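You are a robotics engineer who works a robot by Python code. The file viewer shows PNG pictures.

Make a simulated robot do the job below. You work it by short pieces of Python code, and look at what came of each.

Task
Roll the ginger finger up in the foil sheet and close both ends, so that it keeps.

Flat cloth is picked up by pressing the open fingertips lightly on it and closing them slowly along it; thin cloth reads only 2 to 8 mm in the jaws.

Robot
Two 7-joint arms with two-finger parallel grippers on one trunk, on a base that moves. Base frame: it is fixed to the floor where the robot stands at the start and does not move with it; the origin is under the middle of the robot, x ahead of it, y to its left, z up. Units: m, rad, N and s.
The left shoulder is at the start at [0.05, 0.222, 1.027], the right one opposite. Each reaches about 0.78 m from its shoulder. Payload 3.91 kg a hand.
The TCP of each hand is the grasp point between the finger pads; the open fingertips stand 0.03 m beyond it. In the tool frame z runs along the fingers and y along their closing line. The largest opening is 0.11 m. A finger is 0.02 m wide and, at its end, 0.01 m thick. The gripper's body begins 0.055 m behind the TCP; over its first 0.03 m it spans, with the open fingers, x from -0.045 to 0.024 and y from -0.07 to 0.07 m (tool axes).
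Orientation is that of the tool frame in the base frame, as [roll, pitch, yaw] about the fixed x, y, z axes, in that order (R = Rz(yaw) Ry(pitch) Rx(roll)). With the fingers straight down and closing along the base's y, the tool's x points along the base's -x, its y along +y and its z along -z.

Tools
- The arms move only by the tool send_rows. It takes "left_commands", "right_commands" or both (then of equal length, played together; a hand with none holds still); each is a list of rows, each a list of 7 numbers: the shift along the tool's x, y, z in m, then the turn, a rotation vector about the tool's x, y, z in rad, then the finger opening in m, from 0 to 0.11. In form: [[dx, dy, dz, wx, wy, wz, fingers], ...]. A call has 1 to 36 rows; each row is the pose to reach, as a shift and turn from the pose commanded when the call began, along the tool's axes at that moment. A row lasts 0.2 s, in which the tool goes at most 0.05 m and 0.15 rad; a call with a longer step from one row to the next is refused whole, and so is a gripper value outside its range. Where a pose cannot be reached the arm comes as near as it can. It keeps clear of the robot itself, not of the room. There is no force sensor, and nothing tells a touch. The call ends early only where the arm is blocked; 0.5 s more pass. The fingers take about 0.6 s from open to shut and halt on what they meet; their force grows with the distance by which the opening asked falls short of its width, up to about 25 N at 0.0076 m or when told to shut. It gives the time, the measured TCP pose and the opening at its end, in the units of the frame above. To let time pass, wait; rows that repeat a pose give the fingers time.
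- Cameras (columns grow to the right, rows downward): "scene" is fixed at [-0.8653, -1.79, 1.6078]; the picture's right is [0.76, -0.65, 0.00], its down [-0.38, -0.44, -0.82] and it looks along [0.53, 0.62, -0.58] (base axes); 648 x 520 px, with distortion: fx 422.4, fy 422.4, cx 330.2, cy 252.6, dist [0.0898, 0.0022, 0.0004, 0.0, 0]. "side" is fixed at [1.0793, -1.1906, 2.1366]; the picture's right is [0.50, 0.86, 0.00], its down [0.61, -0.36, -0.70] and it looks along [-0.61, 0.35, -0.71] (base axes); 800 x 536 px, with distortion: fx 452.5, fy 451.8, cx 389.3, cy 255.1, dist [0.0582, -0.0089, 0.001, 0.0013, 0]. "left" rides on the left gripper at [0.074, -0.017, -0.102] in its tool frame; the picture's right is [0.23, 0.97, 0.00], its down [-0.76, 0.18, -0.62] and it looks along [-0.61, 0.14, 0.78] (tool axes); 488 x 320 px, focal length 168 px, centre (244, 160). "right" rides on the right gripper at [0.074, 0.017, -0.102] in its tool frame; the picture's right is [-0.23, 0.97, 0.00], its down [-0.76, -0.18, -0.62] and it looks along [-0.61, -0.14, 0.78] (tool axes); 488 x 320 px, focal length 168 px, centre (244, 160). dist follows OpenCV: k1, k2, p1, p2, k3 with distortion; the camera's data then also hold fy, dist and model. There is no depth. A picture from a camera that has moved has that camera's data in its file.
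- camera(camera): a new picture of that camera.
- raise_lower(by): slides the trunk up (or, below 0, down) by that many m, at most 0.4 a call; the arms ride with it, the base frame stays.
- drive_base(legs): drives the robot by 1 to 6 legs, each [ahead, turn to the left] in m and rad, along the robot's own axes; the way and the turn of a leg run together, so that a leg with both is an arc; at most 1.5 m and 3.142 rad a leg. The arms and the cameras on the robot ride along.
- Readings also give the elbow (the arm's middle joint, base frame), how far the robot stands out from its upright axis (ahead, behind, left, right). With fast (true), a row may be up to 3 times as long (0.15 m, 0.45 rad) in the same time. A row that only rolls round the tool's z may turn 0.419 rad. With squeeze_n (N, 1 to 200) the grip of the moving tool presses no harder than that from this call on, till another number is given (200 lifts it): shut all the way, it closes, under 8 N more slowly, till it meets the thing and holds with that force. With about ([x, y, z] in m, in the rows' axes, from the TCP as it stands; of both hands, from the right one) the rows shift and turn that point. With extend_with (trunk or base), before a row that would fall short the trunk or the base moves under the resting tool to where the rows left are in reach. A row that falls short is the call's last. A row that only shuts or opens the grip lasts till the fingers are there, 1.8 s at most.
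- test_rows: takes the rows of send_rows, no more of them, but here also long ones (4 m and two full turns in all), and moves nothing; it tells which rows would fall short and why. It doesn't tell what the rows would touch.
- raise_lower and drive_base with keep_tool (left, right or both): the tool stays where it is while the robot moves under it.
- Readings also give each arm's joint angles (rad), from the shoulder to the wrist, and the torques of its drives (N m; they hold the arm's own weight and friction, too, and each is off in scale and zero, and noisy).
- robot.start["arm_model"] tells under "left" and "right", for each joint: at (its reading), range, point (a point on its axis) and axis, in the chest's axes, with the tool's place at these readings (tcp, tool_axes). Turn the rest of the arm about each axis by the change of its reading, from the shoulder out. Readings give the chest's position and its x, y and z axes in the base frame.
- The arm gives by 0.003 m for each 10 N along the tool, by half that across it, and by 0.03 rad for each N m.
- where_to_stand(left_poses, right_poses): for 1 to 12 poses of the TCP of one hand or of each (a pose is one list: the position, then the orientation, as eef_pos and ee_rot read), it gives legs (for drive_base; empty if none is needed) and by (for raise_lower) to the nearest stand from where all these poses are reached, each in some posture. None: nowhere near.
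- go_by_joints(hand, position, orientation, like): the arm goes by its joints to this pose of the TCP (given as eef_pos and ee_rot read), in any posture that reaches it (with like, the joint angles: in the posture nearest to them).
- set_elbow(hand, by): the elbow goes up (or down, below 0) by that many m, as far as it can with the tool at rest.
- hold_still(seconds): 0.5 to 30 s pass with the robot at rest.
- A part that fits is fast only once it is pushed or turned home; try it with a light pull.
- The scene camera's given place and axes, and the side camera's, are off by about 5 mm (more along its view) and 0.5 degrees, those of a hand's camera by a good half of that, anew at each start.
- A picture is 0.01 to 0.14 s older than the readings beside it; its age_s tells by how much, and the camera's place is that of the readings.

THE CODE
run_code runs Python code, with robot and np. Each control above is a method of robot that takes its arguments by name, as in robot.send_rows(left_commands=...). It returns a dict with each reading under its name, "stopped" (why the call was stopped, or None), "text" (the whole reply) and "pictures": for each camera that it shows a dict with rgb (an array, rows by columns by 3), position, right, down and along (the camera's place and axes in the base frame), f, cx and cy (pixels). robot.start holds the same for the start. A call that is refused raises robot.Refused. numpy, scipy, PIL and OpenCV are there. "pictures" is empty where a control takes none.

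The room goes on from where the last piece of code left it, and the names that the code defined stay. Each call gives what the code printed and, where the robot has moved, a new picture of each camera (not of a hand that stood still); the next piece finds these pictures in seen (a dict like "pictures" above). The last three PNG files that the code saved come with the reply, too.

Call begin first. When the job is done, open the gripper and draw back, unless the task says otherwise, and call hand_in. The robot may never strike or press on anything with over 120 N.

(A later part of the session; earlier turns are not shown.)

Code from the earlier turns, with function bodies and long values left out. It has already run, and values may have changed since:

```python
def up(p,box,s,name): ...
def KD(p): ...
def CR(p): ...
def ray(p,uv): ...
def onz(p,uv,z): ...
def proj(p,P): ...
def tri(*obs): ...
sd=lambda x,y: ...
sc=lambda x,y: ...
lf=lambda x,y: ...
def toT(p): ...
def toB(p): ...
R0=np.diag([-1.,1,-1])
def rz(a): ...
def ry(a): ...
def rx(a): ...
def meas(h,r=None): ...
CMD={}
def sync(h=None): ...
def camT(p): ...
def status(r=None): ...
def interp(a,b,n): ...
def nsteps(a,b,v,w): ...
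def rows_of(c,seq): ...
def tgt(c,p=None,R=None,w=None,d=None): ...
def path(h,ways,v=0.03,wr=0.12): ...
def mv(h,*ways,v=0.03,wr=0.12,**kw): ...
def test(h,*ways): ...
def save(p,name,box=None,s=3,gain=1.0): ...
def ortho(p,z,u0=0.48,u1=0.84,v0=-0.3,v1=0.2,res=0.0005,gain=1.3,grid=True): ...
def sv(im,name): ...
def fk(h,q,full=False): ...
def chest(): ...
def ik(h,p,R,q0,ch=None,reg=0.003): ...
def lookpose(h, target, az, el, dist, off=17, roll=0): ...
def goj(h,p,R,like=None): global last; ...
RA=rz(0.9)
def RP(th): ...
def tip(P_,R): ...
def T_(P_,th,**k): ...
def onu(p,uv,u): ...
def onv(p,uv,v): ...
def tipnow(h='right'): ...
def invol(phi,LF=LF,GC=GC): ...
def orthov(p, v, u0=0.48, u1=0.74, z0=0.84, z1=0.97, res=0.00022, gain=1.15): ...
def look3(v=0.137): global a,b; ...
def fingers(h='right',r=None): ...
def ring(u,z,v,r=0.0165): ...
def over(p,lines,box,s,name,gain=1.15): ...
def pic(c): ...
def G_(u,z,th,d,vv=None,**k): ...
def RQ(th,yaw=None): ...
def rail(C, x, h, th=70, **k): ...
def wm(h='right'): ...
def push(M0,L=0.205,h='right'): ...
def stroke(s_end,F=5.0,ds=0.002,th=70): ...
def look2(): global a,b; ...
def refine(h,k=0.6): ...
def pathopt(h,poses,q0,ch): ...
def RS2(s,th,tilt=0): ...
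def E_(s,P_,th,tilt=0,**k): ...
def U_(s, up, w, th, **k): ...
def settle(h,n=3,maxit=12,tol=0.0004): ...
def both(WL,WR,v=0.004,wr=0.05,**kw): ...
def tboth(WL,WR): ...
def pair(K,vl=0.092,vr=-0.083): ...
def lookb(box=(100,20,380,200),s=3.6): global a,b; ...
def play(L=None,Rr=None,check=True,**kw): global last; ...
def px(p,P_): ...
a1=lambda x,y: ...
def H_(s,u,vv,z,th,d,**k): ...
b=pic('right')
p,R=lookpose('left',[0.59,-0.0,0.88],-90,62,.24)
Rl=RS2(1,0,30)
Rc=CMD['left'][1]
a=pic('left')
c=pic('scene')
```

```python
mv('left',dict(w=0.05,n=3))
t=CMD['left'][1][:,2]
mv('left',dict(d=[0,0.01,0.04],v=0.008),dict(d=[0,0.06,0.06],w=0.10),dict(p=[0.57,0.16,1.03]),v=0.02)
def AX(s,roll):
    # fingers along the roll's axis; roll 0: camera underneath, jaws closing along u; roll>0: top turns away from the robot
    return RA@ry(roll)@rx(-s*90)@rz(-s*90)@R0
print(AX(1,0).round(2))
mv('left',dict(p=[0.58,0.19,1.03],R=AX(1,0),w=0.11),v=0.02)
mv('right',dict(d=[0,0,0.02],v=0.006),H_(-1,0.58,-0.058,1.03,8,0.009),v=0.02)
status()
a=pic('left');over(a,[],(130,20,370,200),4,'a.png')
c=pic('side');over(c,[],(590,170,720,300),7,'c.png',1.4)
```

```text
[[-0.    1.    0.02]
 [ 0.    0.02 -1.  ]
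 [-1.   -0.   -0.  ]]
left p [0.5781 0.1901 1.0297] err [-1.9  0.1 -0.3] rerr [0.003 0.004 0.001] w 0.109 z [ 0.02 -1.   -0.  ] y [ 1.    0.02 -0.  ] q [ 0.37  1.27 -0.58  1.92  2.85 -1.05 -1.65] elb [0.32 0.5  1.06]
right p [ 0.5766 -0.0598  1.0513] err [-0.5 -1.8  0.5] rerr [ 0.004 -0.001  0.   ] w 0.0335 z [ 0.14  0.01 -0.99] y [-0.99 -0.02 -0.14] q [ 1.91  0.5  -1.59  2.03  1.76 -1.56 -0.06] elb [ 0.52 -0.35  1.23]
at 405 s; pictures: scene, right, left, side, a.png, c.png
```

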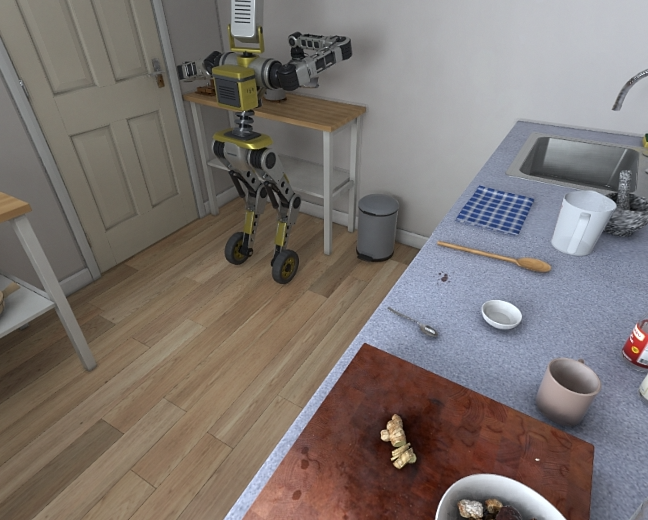

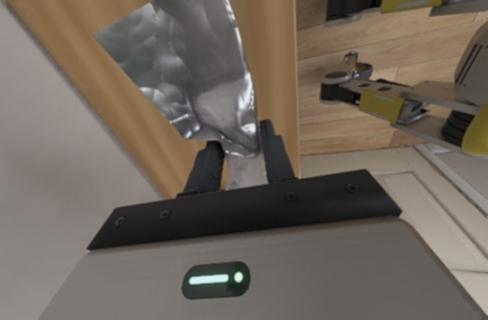

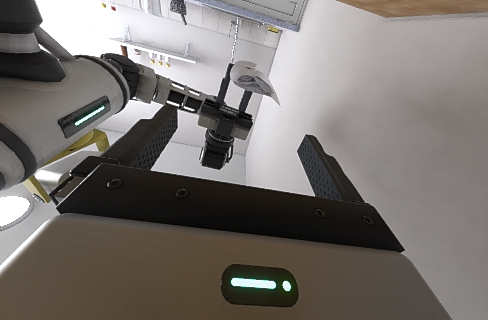

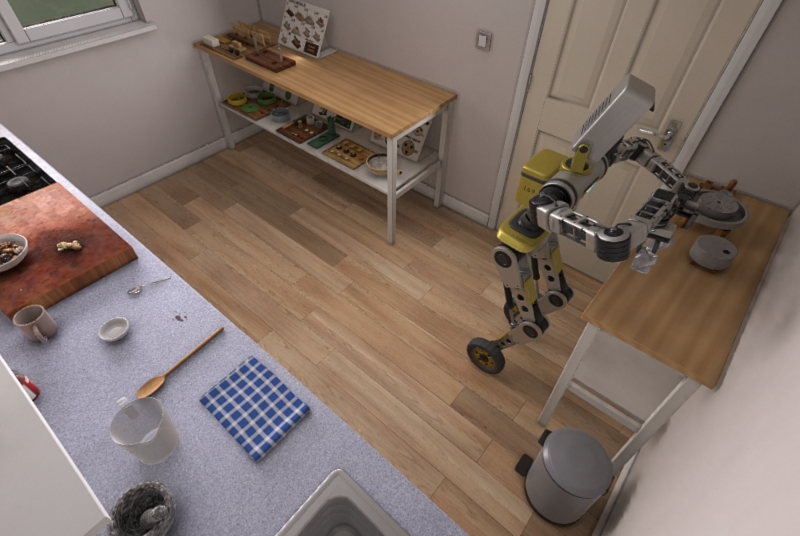

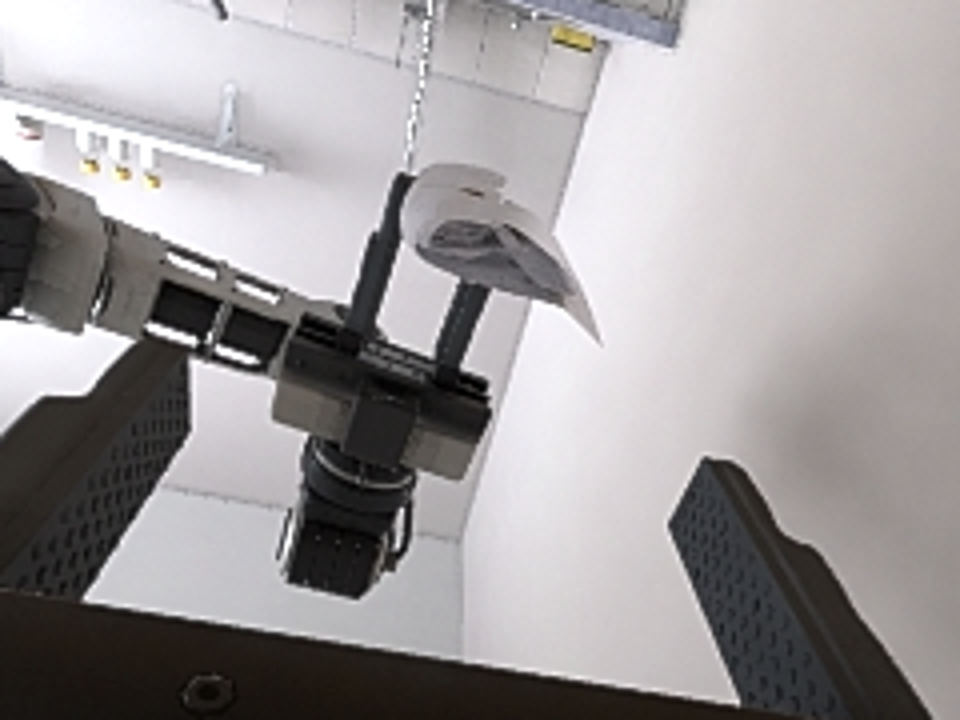

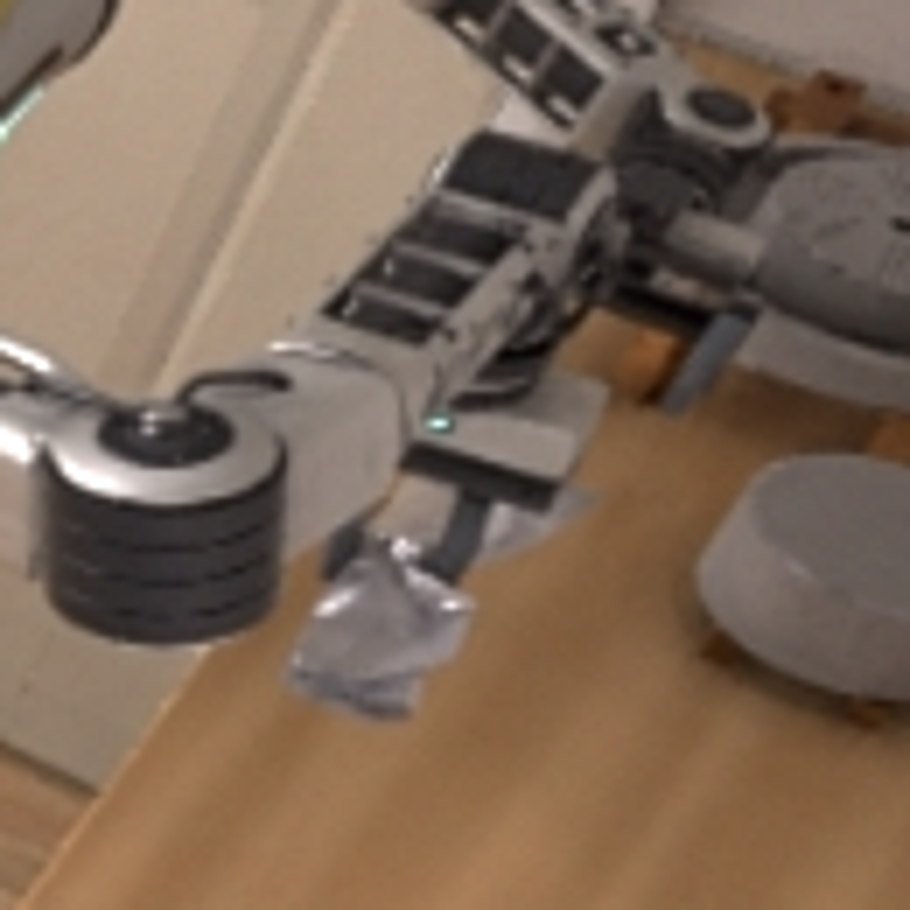

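```python
refine('left');refine('right')
both([dict(d=[0,-0.025,0.03])],[dict(d=[0,0,0.03])],v=0.01)
ZA=1.06
a=pic('left');L0=a;over(a,[],(170,20,350,170),5,'a.png')
mv('left',dict(R=AX(1,90)),wr=0.14);a=pic('left');L1=a;over(a,[],(170,20,350,170),5,'b.png')
mv('left',dict(R=AX(1,180)),wr=0.14);a=pic('left');L2=a;over(a,[],(170,20,350,170),5,'c.png')
status()
```

```text
left p [0.5789 0.1659 1.0596] err [ 0.1  0.8 -0.2] rerr [-0.     0.     0.001] w 0.109 z [ 0.02 -1.    0.  ] y [-1.   -0.02  0.  ] q [ 0.25  1.04 -0.24  2.    2.55 -1.06  1.84] elb [0.32 0.48 1.  ]
right p [ 0.5767 -0.0584  1.0811] err [-0.1  0.7  0. ] rerr [ 0.002 -0.     0.   ] w 0.0335 z [ 0.14  0.01 -0.99] y [-0.99 -0.02 -0.14] q [ 1.95  0.49 -1.54  1.99  1.82 -1.61 -0.08] elb [ 0.51 -0.35  1.25]
at 412 s; pictures: scene, right, left, side, a.png, b.png, c.png
```

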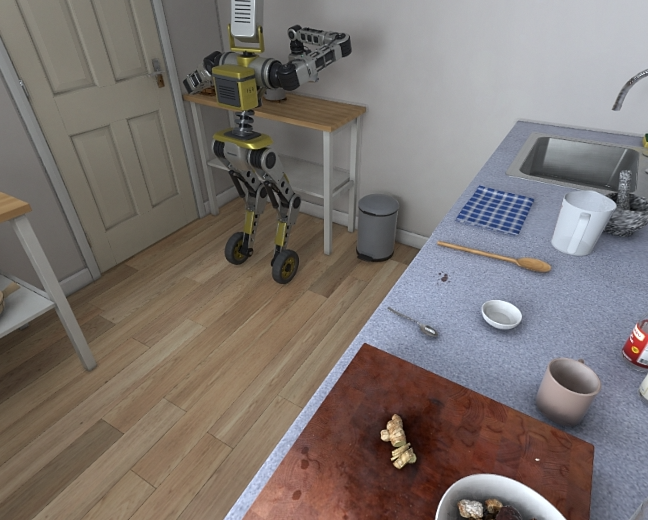

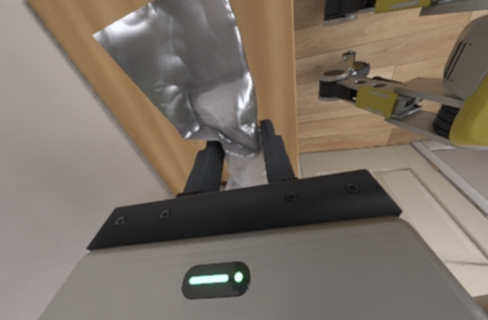

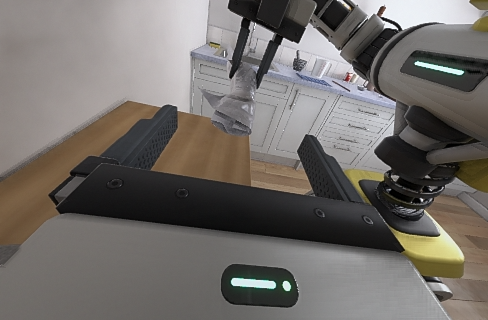

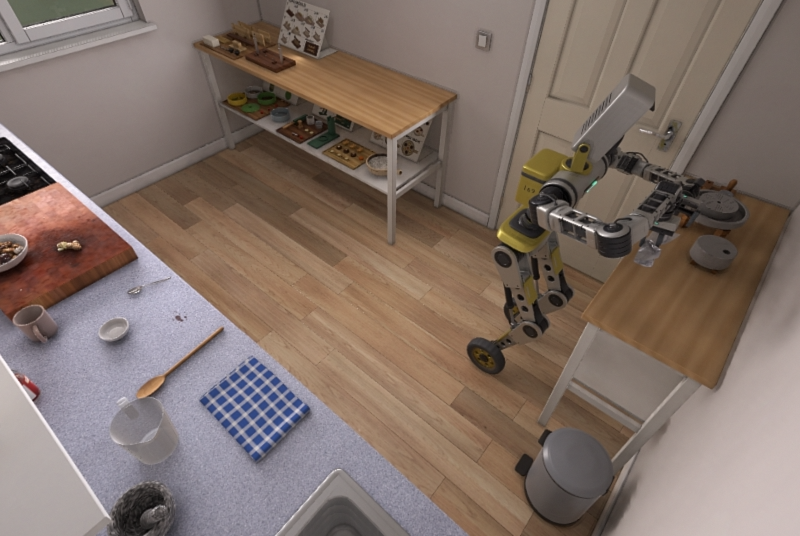

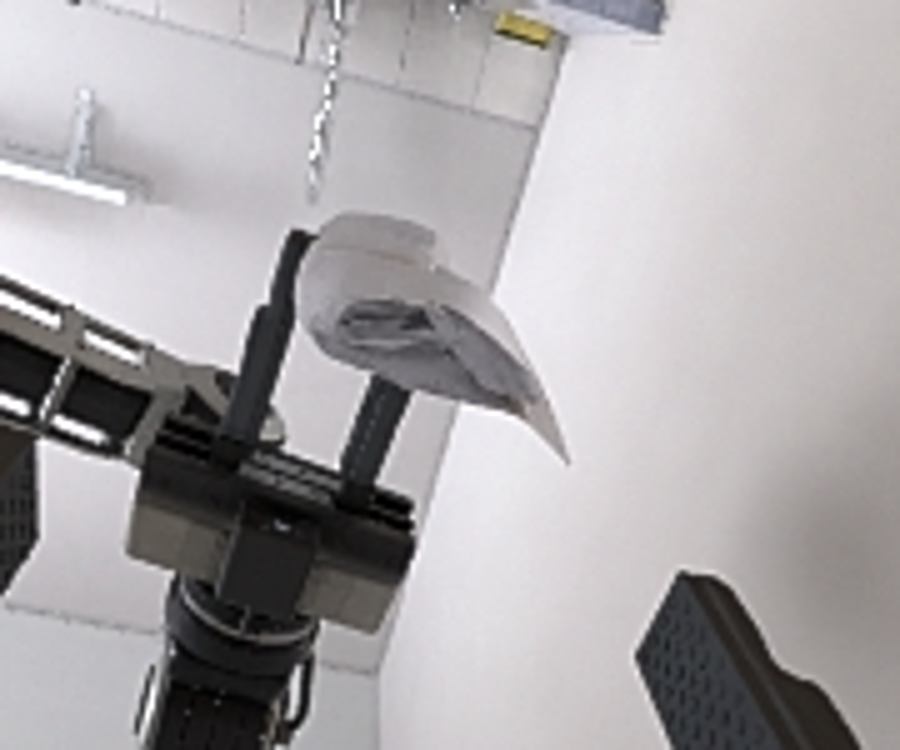

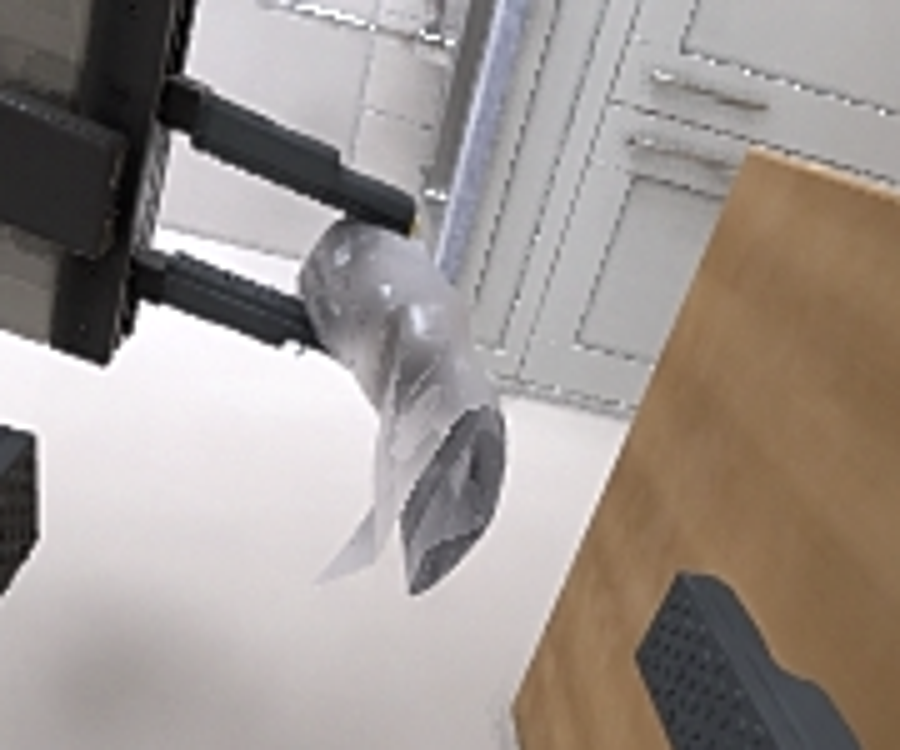

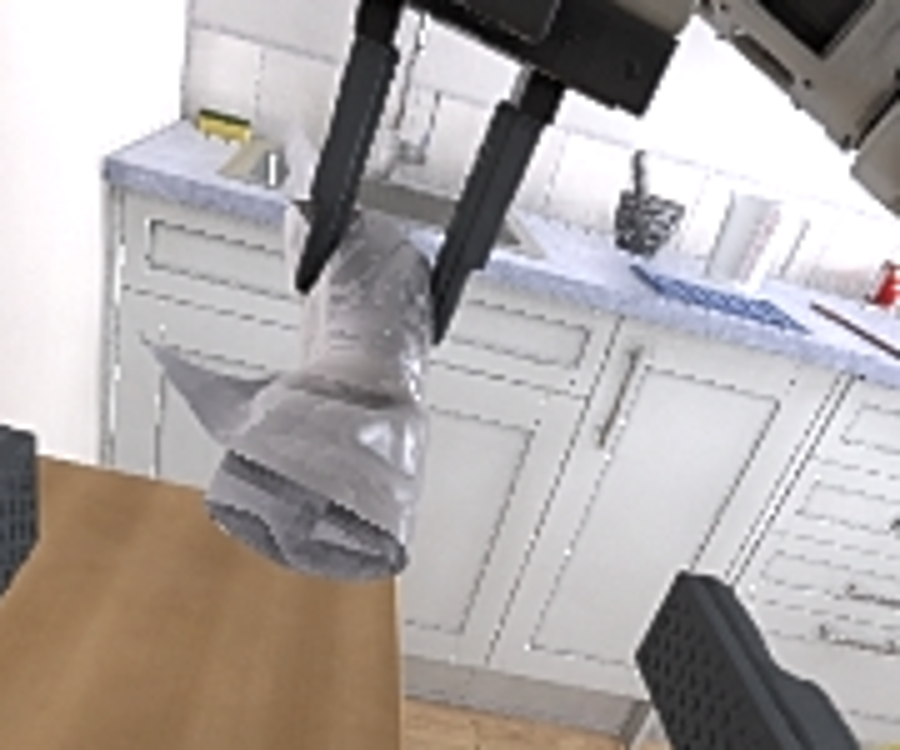

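```python
f5=lambda x,y:(170+x/5-.4,20+y/5-.4)
print('corner',tri((L0,f5(570,465)),(L1,f5(315,582)),(L2,f5(150,343))))
print('far fold',tri((L0,f5(533,392)),(L1,f5(412,595)),(L2,f5(207,503))))
print('near crease',tri((L0,f5(337,325)),(L1,f5(490,405)),(L2,f5(405,555))))
print('outer kink',tri((L1,f5(378,550)),(L2,f5(222,443))))
print('rt tips',[f.mean(0).round(3) for f in fingers()])
over(L1,fingers()+[ring(0.58,1.06,v,0.018) for v in (-0.058,-0.01)],(170,20,350,170),5,'b.png')
over(L2,fingers()+[ring(0.58,1.06,v,0.018) for v in (-0.058,-0.01)],(170,20,350,170),5,'c.png')
```

```text
corner (array([0.6362, 0.0583, 1.0621]), [0.0026, 0.001, 0.0023])
far fold (array([0.6142, 0.0871, 1.0389]), [0.0007, 0.0012, 0.0014])
near crease (array([0.5668, 0.0841, 1.0352]), [0.0037, 0.0012, 0.0028])
outer kink (array([0.613 , 0.0724, 1.0484]), [0.0004, 0.0004])
rt tips [array([ 0.56 , -0.057,  1.048]), array([ 0.601, -0.056,  1.054])]
at 412 s; pictures: b.png, c.png
```

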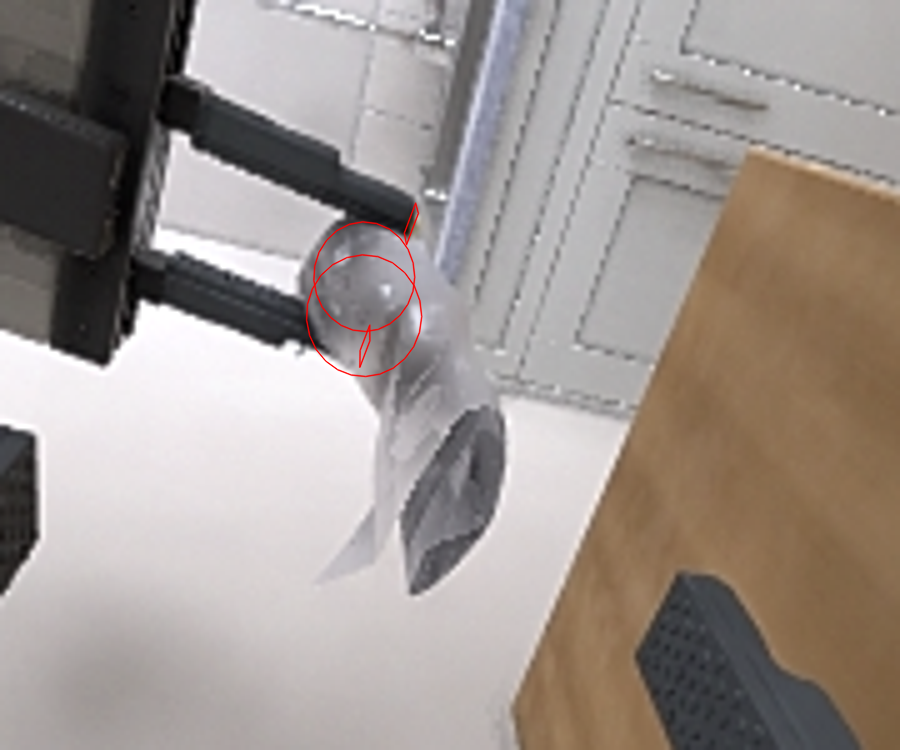

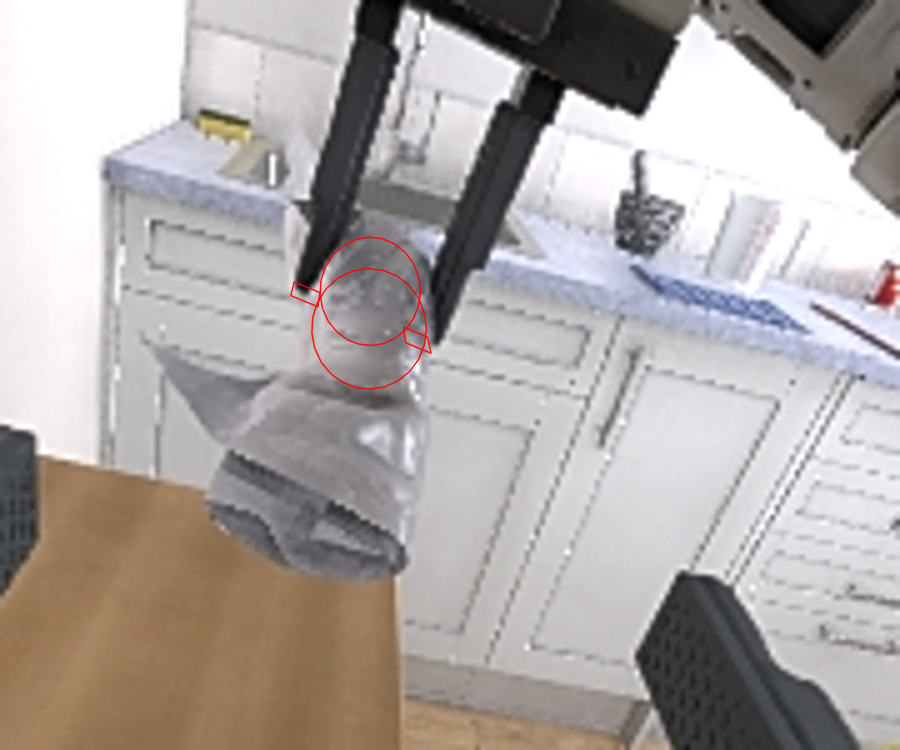

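```python
mv('right',dict(w=0.0,n=3),squeeze_n=18)
def X_(s,P_,roll,**k):
    R=AX(s,roll);return dict(p=tip(P_,R),R=R,**k)
mv('left',X_(1,[0.594,0.12,1.046],160,w=0.11),v=0.015)
mv('left',X_(1,[0.594,0.045,1.046],160),v=0.008)
a=pic('left');over(a,[],(150,30,350,200),4.5,'a.png')
mv('left',X_(1,[0.588,0.043,1.045],160,w=0.05,n=8),squeeze_n=12)
a=pic('left');over(a,[],(150,30,350,200),4.5,'b.png')
mv('left',X_(1,[0.584,0.039,1.046],160,w=0.0,n=10),dict(n=2))
status()
a=pic('left');over(a,[],(150,30,350,200),4.5,'c.png')
```

```text
left p [0.5847 0.0694 1.0468] err [1.2 0.4 0.8] rerr [-0.001 -0.008  0.001] w 0.0022 z [ 0.02 -1.    0.  ] y [-0.94 -0.02 -0.35] q [ 0.4   0.78 -0.46  2.06  2.2  -0.9   1.69] elb [0.37 0.43 0.95]
right p [ 0.5768 -0.0585  1.081 ] err [-0.   0.6 -0.1] rerr [-0.    -0.002  0.   ] w 0.0329 z [ 0.14  0.   -0.99] y [-0.99 -0.02 -0.14] q [ 1.95  0.49 -1.54  1.99  1.82 -1.61 -0.08] elb [ 0.51 -0.35  1.25]
at 429 s; pictures: scene, left, side, a.png, b.png, c.png
```

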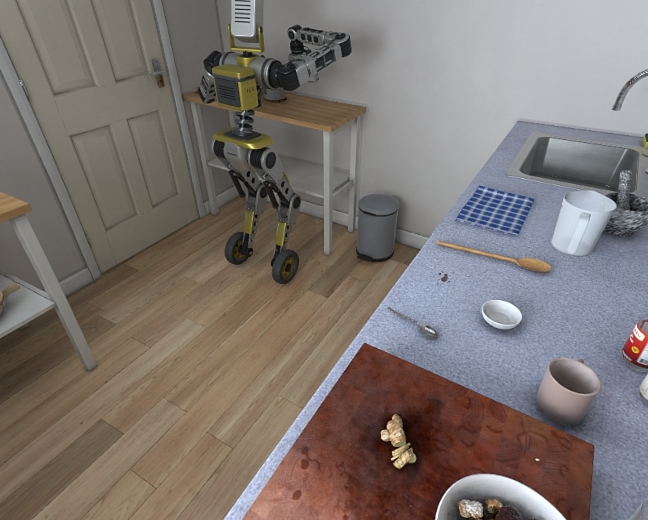

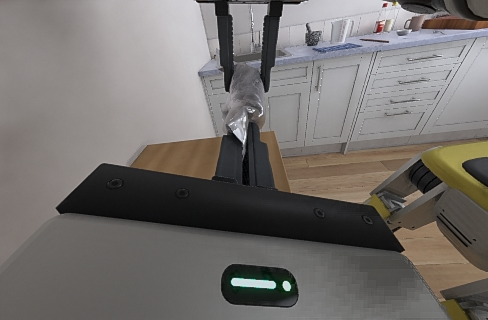

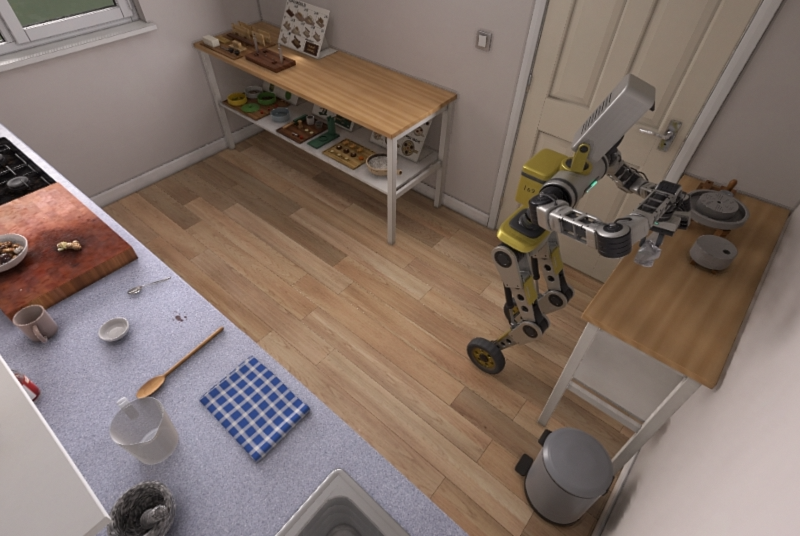

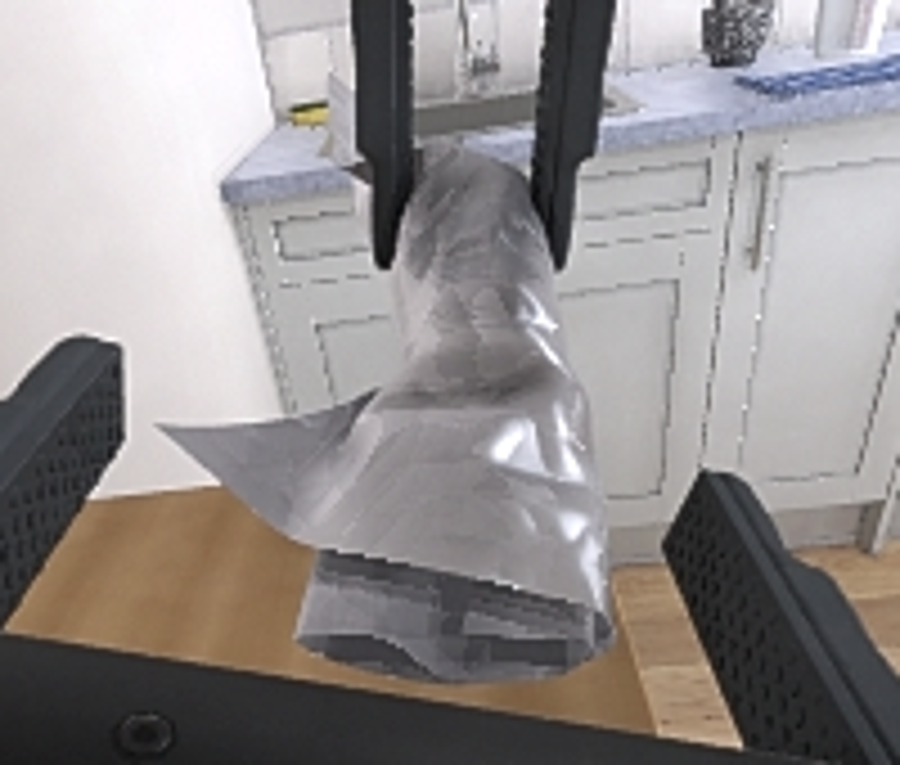

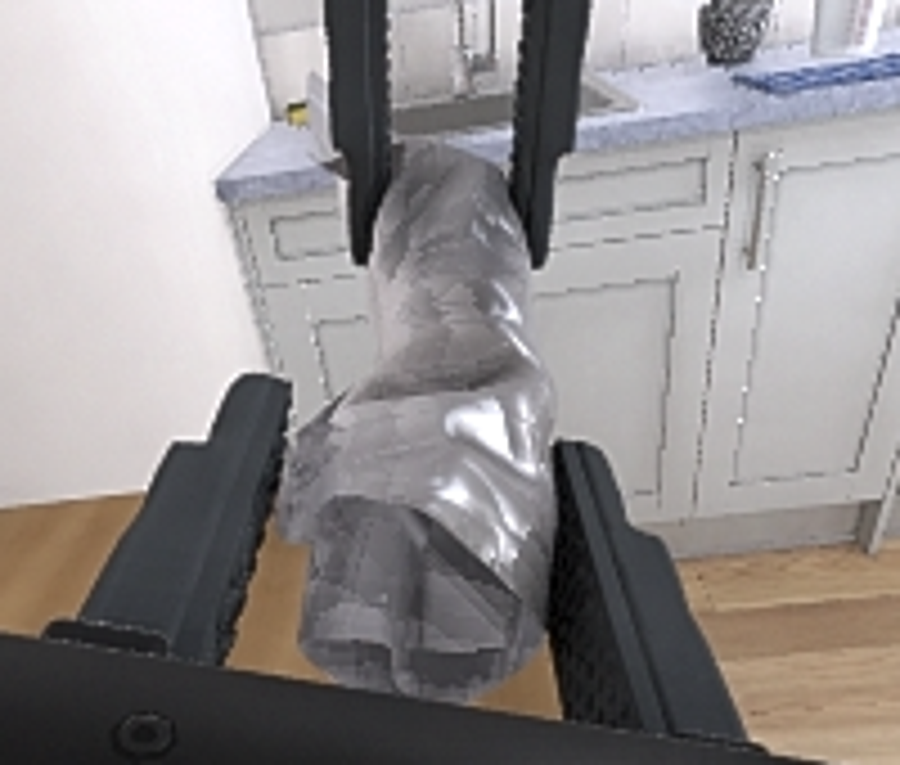

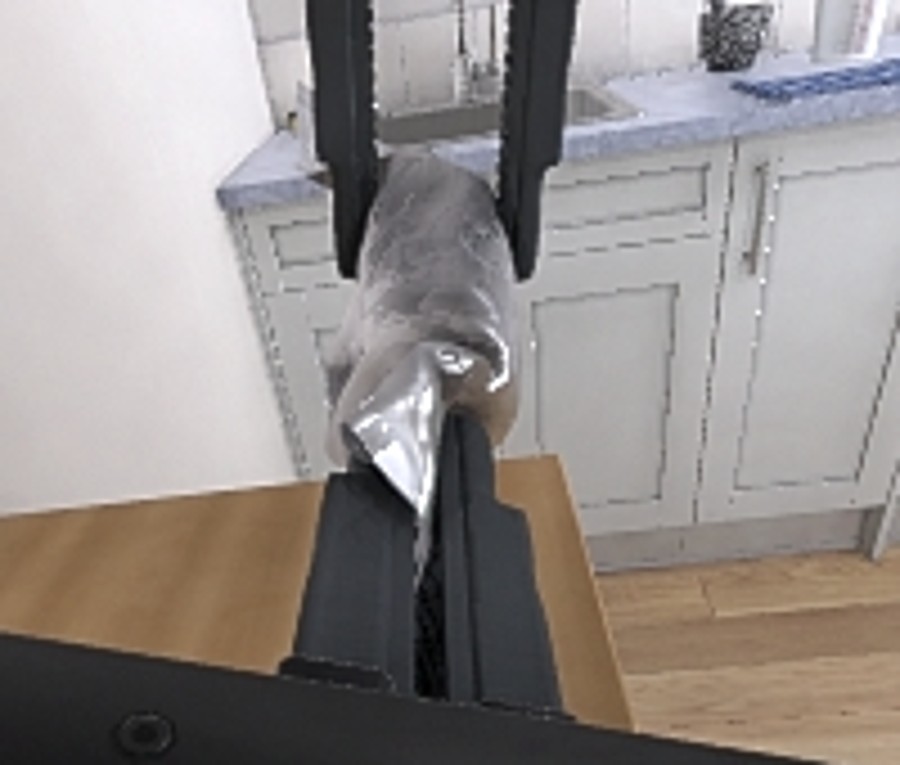

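```python
mv('left',dict(w=0.075,n=4))
a=pic('left');over(a,[],(150,30,350,200),4.5,'a.png')
mv('left',X_(1,[0.584,0.040,1.046],70),wr=0.12)
a=pic('left');over(a,[],(150,30,350,200),4.5,'b.png')
mv('left',X_(1,[0.584,0.037,1.046],70,w=0.0,n=12),dict(n=2))
status()
a=pic('left');over(a,[],(150,30,350,200),4.5,'c.png')
```

```text
left p [0.5845 0.0669 1.0467] err [ 1.  -0.1  0.7] rerr [-0.002 -0.006  0.003] w 0.0027 z [ 0.02 -1.    0.  ] y [ 0.35  0.01 -0.94] q [ 0.29  0.55 -0.24  2.07  1.97 -1.11  0.28] elb [0.35 0.37 0.91]
right p [ 0.5766 -0.0583  1.0809] err [-0.2  0.8 -0.2] rerr [-0. -0.  0.] w 0.0329 z [ 0.14  0.   -0.99] y [-0.99 -0.02 -0.14] q [ 1.95  0.49 -1.54  1.99  1.82 -1.61 -0.08] elb [ 0.51 -0.35  1.25]
at 439 s; pictures: scene, left, side, a.png, b.png, c.png
```

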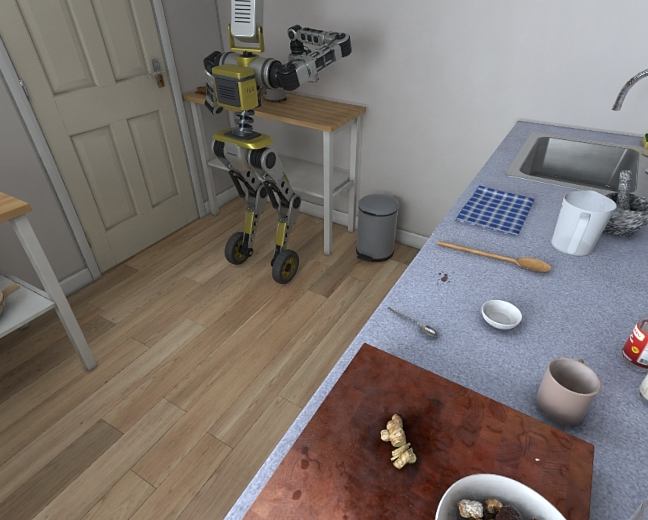

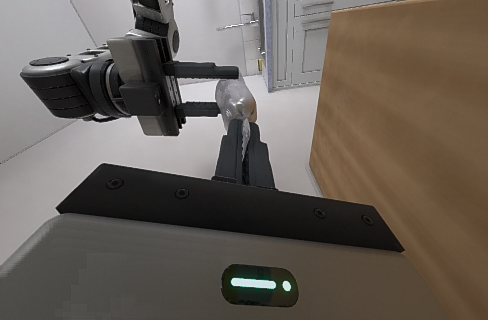

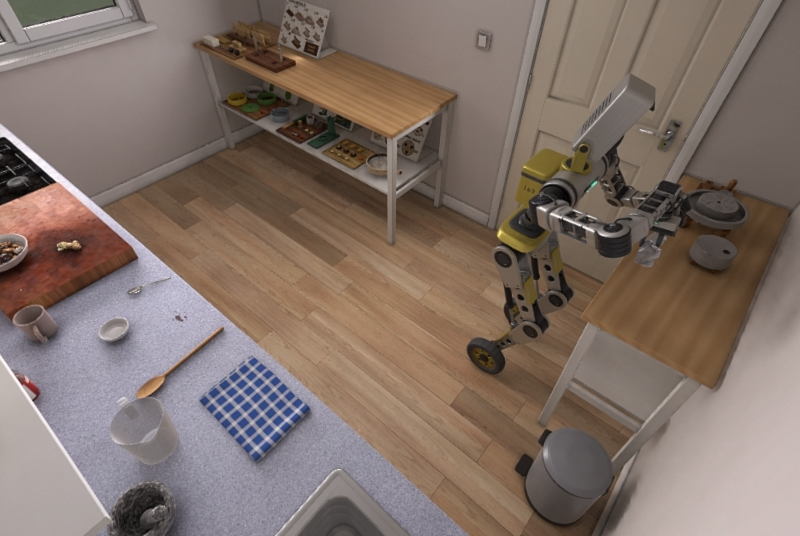

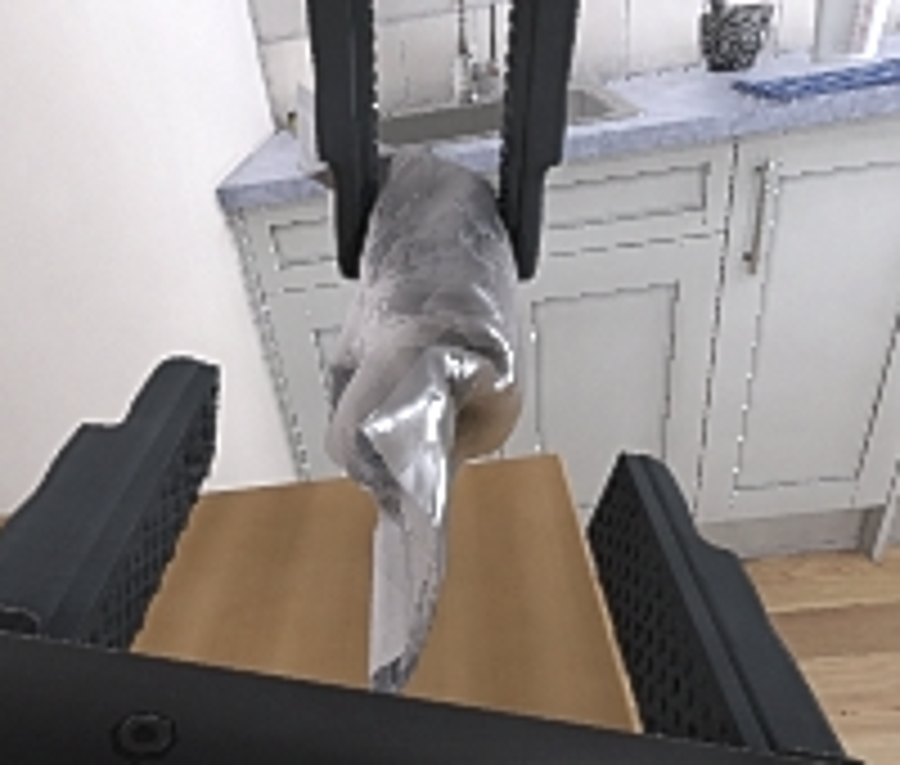

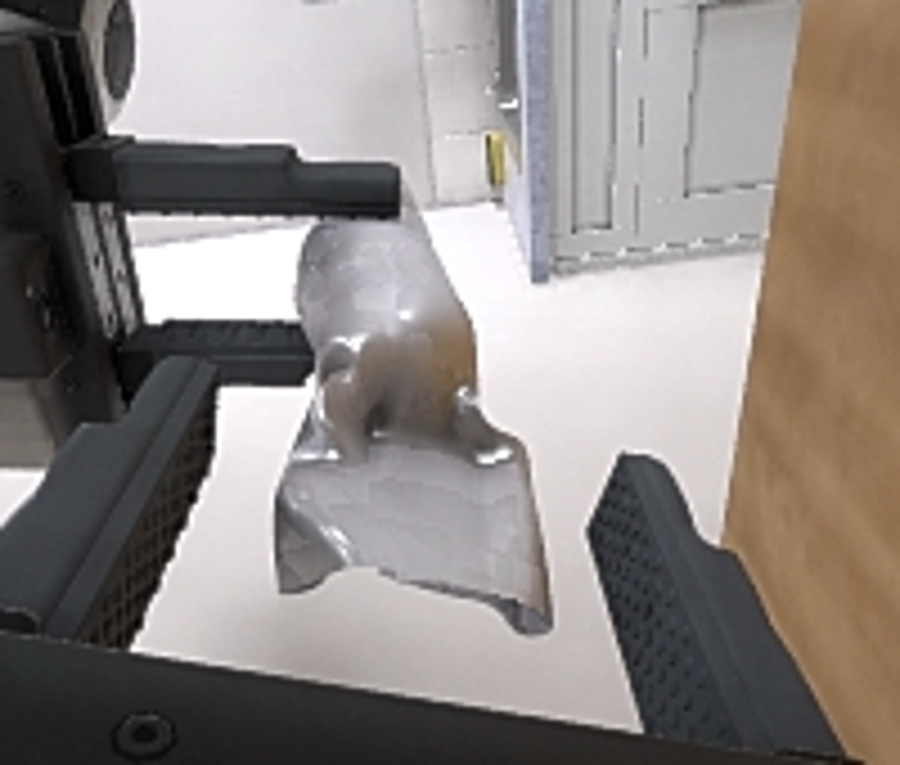

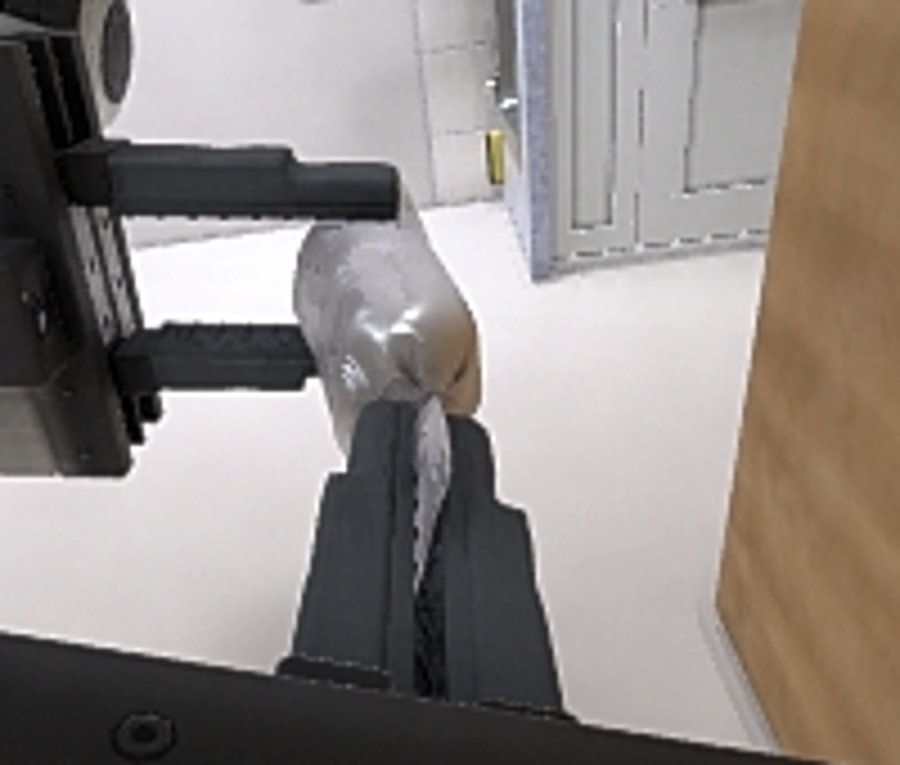

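```python
status()
```

```text
left p [0.5845 0.0669 1.0467] err [ 1.  -0.1  0.7] rerr [-0.002 -0.006  0.003] w 0.0027 z [ 0.02 -1.    0.  ] y [ 0.35  0.01 -0.94] q [ 0.29  0.55 -0.24  2.07  1.97 -1.11  0.28] elb [0.35 0.37 0.91]
right p [ 0.5766 -0.0583  1.0809] err [-0.2  0.8 -0.2] rerr [-0. -0.  0.] w 0.0329 z [ 0.14  0.   -0.99] y [-0.99 -0.02 -0.14] q [ 1.95  0.49 -1.54  1.99  1.82 -1.61 -0.08] elb [ 0.51 -0.35  1.25]
at 439 s; pictures: none, as the robot has not moved
```

```python
pl=pic('left');pr=pic('right');ps=pic('side');pc=pic('scene')
over(pl,[],(100,0,400,220),3.2,'a.png')
over(pr,[],(0,0,488,320),2,'b.png')
q=proj(ps,[[0.58,-0.04,1.06]])[0];print(q)
over(ps,[],(int(q[0]-70),int(q[1]-50),int(q[0]+70),int(q[1]+50)),7,'c.png')
```

```text
[655.15797854 246.09602477]
at 439 s; pictures: a.png, b.png, c.png
```

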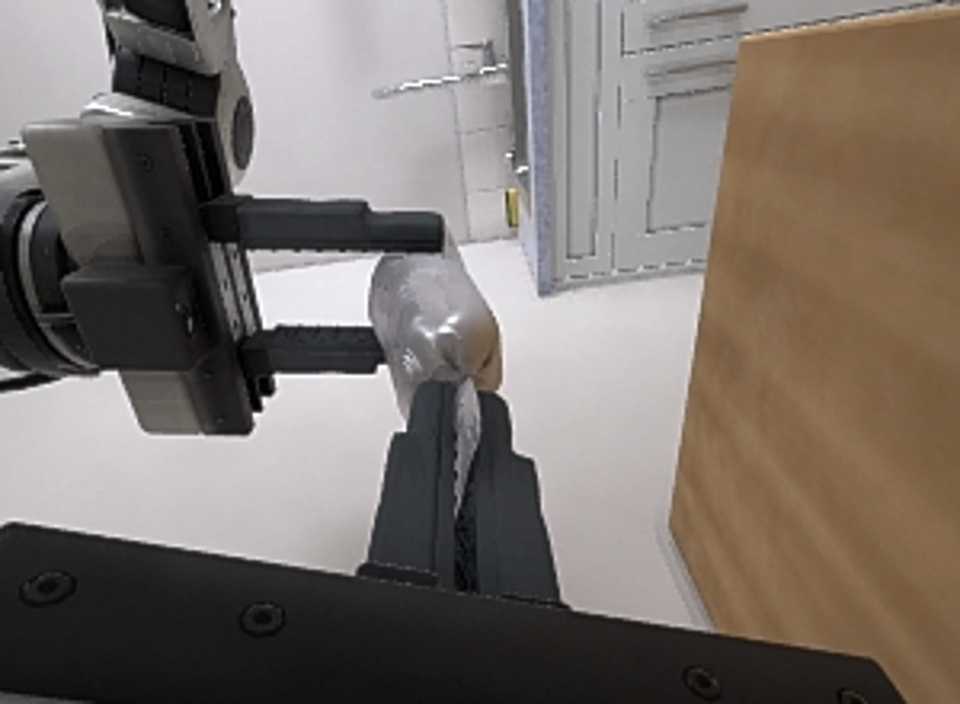

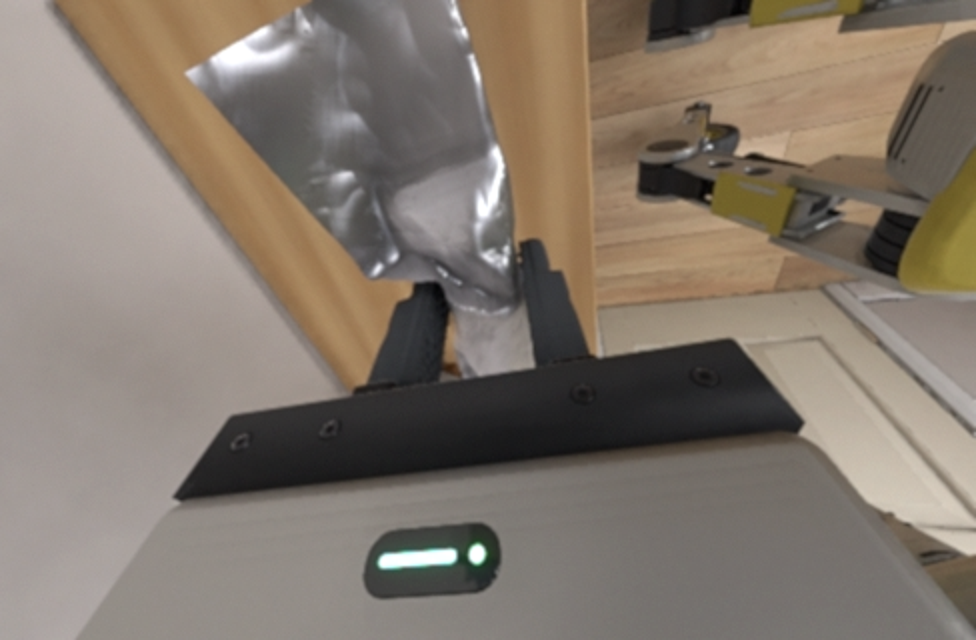

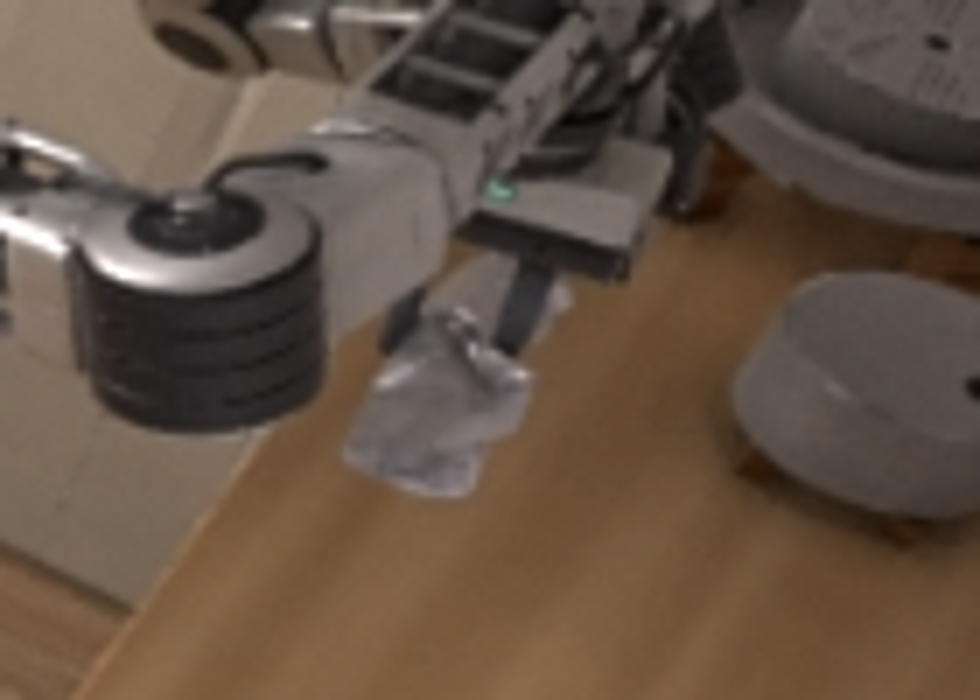

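```python
P=[0.584,0.037,1.046]
mv('left',dict(w=0.065,n=5))
pl=pic('left');over(pl,[],(130,20,350,200),4,'a.png')
mv('left',X_(1,P,25),X_(1,P,-20),v=0.02,wr=0.12)
pl=pic('left');over(pl,[],(130,20,350,200),4,'b.png')
status()
```

```text
left p [0.5843 0.0669 1.0468] err [ 0.8 -0.1  0.8] rerr [-0.004 -0.005  0.002] w 0.0655 z [ 0.02 -1.    0.  ] y [0.94 0.02 0.35] q [ 0.26  0.37 -0.11  2.07  1.84 -1.28 -1.23] elb [0.35 0.33 0.88]
right p [ 0.5767 -0.0584  1.081 ] err [-0.1  0.7 -0.1] rerr [-0. -0.  0.] w 0.0329 z [ 0.14  0.   -0.99] y [-0.99 -0.02 -0.14] q [ 1.95  0.49 -1.54  1.99  1.82 -1.61 -0.08] elb [ 0.51 -0.35  1.25]
at 445 s; pictures: scene, left, side, a.png, b.png
```

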